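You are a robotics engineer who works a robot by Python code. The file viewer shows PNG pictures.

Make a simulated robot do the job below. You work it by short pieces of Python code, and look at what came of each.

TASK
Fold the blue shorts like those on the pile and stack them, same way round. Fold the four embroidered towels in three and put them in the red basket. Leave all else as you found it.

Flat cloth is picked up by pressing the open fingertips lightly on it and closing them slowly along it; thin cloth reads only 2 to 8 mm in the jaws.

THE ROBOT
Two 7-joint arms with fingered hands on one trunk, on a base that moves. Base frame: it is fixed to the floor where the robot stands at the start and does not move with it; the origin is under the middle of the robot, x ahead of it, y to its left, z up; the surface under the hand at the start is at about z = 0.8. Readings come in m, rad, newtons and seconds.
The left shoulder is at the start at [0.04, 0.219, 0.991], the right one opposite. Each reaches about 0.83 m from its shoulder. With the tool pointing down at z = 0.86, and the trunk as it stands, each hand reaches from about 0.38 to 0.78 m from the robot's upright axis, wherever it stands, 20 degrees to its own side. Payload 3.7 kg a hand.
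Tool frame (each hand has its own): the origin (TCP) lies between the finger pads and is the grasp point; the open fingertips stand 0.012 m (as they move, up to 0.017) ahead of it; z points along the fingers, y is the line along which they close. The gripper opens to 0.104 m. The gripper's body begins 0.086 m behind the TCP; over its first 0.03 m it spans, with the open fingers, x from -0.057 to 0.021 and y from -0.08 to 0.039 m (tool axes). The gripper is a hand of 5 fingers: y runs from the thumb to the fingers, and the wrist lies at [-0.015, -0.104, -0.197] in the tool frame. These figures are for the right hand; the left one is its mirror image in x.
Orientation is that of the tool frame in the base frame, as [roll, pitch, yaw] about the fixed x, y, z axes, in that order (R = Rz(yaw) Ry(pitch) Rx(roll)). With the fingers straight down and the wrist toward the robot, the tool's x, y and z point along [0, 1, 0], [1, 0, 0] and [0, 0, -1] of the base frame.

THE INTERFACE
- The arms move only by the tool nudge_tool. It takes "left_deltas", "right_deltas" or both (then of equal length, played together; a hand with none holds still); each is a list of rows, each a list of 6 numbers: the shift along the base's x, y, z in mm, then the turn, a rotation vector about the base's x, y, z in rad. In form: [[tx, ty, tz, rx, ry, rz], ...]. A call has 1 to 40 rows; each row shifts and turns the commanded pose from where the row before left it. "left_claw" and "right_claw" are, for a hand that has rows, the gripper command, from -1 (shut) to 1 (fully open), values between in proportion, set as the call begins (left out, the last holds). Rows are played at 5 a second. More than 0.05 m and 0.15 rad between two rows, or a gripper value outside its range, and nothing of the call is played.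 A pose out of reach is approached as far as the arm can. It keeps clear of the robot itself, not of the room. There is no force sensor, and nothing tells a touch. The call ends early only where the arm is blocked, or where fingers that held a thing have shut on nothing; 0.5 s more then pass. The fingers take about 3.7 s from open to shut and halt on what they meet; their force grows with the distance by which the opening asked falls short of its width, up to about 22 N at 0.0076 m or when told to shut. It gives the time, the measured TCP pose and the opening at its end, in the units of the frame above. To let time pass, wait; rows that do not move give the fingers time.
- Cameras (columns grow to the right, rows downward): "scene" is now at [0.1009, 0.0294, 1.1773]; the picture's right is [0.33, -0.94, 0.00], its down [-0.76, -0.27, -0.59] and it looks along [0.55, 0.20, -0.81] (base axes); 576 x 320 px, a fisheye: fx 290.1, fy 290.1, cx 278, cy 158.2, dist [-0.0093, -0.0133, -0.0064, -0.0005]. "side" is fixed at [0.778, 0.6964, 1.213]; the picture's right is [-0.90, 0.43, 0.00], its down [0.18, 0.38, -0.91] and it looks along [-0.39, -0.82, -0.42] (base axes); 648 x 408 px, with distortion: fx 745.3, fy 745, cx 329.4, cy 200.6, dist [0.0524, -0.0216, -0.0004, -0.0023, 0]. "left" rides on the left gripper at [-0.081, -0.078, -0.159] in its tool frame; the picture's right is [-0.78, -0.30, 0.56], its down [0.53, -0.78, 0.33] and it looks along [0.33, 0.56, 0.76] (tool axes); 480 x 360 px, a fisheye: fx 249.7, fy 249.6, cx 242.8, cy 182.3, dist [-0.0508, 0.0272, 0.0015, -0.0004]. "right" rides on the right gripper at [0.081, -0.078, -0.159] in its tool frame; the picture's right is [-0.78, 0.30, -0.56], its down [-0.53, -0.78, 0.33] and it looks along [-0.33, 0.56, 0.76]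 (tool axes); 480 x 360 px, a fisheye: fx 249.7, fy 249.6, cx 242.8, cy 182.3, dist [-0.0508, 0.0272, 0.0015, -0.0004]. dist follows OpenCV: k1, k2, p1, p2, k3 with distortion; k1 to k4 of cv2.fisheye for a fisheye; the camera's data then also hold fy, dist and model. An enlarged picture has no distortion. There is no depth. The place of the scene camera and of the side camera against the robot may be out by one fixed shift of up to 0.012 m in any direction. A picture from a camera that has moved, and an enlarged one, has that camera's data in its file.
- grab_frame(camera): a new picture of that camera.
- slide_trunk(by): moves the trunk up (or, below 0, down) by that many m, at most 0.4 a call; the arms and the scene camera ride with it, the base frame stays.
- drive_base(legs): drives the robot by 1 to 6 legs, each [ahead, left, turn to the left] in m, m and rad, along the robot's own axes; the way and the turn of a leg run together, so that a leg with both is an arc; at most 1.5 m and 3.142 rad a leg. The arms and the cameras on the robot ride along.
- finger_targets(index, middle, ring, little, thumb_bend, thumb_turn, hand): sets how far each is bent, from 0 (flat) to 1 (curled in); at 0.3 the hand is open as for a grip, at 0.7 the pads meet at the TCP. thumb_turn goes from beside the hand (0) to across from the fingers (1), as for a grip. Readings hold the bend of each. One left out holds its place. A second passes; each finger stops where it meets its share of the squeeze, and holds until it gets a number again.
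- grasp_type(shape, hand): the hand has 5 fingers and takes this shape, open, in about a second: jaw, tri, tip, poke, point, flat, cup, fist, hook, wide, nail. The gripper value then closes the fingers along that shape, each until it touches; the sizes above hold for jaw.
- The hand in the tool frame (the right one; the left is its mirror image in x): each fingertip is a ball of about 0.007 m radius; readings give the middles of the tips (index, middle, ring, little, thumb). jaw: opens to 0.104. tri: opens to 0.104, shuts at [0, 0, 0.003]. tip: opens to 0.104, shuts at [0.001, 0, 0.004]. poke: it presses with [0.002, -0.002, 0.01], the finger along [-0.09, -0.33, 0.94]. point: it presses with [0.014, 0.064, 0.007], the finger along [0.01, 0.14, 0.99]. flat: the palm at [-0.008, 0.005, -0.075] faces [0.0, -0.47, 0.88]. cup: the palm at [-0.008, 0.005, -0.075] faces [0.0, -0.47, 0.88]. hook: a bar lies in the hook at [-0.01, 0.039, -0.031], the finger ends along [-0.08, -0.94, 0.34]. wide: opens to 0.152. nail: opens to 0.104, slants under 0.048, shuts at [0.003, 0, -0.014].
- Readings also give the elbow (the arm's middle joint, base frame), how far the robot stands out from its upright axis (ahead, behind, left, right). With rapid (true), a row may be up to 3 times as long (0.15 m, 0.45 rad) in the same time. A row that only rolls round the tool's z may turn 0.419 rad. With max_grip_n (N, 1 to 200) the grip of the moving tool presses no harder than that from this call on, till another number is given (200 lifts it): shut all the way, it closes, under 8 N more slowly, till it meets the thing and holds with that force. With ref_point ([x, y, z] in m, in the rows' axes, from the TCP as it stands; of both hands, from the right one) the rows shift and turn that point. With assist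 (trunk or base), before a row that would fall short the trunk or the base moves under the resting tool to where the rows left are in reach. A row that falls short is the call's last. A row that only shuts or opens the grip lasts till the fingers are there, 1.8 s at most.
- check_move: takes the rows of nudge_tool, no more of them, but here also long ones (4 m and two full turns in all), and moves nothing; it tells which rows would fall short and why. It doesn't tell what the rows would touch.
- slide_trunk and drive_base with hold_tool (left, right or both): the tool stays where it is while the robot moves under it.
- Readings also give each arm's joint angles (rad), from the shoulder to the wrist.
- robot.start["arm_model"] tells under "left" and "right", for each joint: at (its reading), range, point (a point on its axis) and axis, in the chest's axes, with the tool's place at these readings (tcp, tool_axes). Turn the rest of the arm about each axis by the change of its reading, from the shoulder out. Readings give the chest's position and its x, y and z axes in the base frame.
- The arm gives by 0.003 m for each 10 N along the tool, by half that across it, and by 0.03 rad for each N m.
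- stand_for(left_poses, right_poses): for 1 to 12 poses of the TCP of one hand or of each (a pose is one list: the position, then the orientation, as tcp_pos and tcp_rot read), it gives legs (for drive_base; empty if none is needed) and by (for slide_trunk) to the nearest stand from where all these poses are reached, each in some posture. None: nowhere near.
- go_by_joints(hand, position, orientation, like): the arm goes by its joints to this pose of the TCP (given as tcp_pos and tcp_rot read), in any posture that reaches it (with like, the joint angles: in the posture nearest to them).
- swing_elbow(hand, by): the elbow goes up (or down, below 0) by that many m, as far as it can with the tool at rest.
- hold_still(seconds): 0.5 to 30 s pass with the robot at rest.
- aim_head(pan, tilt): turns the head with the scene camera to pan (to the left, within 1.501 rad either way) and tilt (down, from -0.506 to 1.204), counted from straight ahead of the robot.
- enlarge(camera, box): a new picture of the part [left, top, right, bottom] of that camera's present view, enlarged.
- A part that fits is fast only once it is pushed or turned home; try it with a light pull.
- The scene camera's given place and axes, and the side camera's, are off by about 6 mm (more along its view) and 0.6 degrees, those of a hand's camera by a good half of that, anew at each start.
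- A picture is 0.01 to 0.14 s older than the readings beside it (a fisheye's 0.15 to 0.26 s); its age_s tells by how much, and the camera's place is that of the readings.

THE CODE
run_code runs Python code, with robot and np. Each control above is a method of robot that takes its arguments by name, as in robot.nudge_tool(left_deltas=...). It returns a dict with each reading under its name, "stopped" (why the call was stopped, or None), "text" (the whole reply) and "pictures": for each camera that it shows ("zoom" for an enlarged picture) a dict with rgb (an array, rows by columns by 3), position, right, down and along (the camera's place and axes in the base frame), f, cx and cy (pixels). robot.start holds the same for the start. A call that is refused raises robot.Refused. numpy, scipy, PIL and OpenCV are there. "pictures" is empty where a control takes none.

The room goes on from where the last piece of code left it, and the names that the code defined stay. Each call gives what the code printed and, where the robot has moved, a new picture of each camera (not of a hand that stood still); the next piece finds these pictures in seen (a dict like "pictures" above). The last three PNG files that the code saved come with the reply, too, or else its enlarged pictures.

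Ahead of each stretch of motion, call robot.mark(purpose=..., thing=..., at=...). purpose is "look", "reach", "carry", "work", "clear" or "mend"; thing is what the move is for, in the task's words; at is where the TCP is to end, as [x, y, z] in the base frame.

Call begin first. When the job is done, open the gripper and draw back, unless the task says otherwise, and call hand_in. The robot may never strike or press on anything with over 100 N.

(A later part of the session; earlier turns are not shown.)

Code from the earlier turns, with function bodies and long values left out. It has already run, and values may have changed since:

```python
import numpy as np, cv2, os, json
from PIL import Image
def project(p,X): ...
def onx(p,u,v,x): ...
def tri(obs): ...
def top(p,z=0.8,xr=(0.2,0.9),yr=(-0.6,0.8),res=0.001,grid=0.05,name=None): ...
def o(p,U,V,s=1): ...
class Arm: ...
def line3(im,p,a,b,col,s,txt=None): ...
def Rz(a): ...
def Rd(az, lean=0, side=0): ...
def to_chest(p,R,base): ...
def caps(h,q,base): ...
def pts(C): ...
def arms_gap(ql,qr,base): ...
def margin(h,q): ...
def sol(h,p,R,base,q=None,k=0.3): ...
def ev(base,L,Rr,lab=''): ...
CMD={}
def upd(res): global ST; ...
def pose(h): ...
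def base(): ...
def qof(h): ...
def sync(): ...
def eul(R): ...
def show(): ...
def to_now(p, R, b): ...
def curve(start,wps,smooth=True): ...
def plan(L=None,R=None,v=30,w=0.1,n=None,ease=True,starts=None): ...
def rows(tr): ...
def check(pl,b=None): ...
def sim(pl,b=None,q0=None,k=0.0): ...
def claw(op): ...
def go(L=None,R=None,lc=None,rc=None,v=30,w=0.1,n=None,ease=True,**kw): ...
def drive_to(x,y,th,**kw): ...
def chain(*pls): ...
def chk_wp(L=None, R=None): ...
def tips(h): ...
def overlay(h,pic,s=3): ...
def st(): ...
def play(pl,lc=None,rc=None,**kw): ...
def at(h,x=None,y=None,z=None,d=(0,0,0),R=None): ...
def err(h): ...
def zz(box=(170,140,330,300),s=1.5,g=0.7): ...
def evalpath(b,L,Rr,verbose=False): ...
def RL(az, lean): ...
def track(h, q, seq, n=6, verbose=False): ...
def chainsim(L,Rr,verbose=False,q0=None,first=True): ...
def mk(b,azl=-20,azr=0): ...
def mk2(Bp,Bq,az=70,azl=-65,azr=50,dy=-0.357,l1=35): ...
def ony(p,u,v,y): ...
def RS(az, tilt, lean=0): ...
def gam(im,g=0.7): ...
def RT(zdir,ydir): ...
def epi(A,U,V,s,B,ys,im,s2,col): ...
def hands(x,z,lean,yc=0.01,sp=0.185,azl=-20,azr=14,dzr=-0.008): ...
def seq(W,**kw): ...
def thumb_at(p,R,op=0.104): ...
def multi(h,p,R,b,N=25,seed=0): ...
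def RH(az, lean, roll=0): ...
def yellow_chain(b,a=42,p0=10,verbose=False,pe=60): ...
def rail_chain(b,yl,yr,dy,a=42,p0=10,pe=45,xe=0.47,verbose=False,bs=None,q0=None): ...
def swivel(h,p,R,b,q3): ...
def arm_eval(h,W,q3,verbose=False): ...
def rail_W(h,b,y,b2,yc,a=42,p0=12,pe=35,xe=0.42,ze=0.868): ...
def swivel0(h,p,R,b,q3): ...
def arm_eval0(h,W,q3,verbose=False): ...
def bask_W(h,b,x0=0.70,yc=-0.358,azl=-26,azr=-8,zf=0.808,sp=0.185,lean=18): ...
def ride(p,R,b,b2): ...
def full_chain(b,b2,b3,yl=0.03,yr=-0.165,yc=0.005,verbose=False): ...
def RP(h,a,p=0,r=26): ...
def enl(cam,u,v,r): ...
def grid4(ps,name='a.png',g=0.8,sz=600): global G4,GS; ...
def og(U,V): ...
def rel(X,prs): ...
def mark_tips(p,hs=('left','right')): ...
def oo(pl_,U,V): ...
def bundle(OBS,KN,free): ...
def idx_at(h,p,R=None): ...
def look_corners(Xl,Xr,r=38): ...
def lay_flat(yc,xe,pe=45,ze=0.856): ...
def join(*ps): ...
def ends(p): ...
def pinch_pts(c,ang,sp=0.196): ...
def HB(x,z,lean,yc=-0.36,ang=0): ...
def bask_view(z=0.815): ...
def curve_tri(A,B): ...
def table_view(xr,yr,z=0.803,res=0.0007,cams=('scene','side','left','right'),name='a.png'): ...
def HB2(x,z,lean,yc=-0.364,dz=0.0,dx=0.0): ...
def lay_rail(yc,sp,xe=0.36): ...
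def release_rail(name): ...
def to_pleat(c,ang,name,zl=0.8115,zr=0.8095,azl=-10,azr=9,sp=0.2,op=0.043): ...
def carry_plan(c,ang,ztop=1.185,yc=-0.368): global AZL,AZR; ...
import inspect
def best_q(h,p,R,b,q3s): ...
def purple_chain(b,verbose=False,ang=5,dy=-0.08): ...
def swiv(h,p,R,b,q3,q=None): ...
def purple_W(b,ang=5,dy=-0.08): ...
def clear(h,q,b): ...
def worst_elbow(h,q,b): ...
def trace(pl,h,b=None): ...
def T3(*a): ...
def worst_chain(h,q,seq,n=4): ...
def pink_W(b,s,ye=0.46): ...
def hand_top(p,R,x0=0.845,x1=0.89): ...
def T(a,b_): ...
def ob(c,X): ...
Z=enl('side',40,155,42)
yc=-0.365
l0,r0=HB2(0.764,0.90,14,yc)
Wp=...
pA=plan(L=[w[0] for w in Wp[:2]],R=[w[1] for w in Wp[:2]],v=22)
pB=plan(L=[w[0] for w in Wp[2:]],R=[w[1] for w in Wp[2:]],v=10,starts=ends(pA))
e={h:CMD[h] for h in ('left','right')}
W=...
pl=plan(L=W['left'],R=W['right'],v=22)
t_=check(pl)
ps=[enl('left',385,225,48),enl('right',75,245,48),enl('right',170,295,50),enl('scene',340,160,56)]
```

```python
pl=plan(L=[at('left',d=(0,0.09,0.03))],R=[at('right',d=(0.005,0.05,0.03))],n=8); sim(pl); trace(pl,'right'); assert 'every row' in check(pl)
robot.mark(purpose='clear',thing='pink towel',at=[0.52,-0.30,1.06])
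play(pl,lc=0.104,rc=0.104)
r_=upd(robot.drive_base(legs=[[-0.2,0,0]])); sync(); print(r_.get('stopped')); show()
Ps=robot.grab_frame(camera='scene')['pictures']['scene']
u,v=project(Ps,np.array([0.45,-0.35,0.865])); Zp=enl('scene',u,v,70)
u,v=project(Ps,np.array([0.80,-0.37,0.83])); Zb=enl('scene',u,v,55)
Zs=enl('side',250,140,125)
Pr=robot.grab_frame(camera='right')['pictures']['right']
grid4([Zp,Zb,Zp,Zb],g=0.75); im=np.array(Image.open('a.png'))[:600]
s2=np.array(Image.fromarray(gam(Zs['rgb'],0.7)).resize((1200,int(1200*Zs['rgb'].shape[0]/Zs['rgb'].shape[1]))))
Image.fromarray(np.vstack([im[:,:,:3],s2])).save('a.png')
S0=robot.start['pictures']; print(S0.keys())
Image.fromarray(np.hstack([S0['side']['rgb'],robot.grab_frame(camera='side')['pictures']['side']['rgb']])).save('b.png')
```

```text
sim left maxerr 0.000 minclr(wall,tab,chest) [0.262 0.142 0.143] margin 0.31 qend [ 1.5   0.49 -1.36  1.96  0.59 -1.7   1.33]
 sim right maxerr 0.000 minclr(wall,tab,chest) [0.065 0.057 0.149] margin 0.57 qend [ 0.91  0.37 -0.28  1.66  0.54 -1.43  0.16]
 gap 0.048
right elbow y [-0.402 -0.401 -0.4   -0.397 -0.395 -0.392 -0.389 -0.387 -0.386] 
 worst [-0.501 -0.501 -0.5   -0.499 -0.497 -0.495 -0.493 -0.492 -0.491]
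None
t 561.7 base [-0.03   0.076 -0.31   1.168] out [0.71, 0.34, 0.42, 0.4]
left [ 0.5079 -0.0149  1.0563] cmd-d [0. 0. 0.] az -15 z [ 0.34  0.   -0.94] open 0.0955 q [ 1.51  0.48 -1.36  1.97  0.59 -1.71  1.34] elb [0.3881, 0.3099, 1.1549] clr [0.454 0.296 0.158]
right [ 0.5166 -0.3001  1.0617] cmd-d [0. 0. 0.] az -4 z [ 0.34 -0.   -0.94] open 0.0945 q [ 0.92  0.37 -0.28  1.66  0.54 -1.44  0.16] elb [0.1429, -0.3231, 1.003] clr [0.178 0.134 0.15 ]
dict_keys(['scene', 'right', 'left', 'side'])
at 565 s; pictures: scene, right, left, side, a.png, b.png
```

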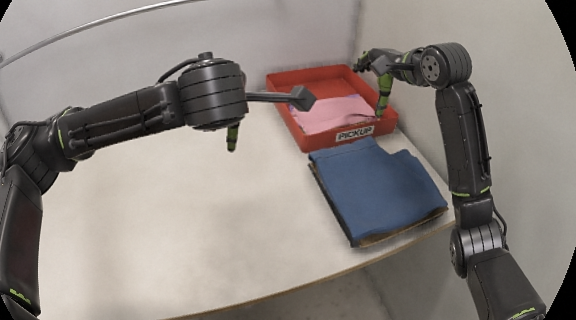

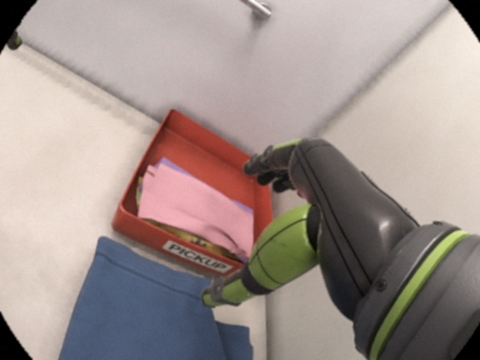

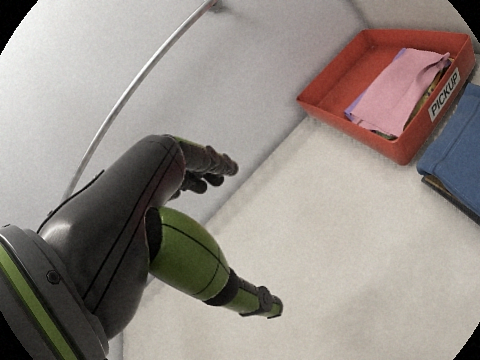

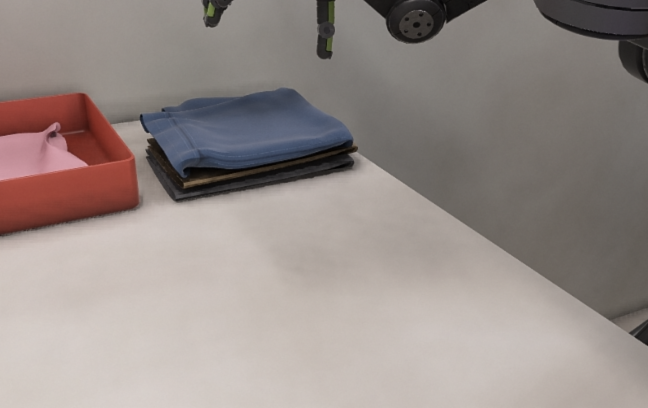

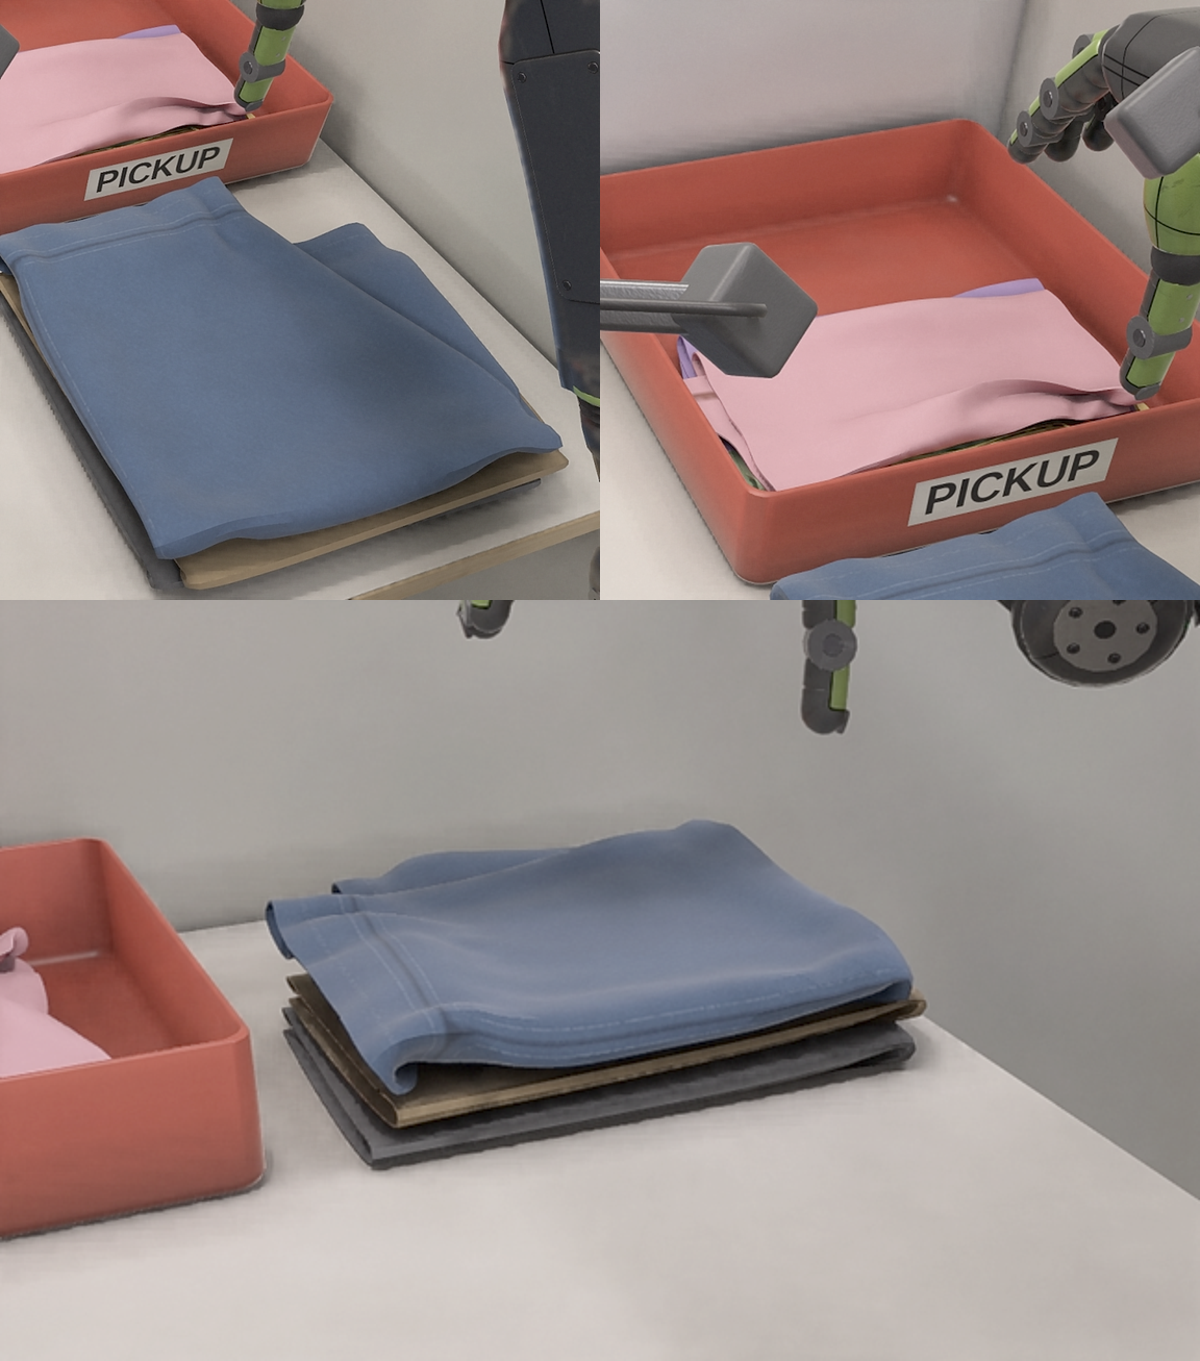

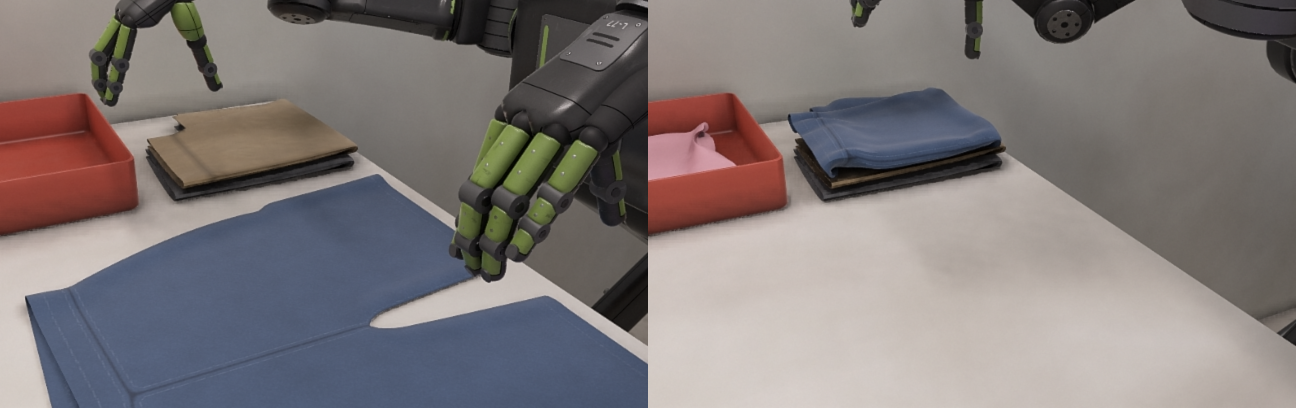

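Request:
hand_in()

```text
Handed in.
```

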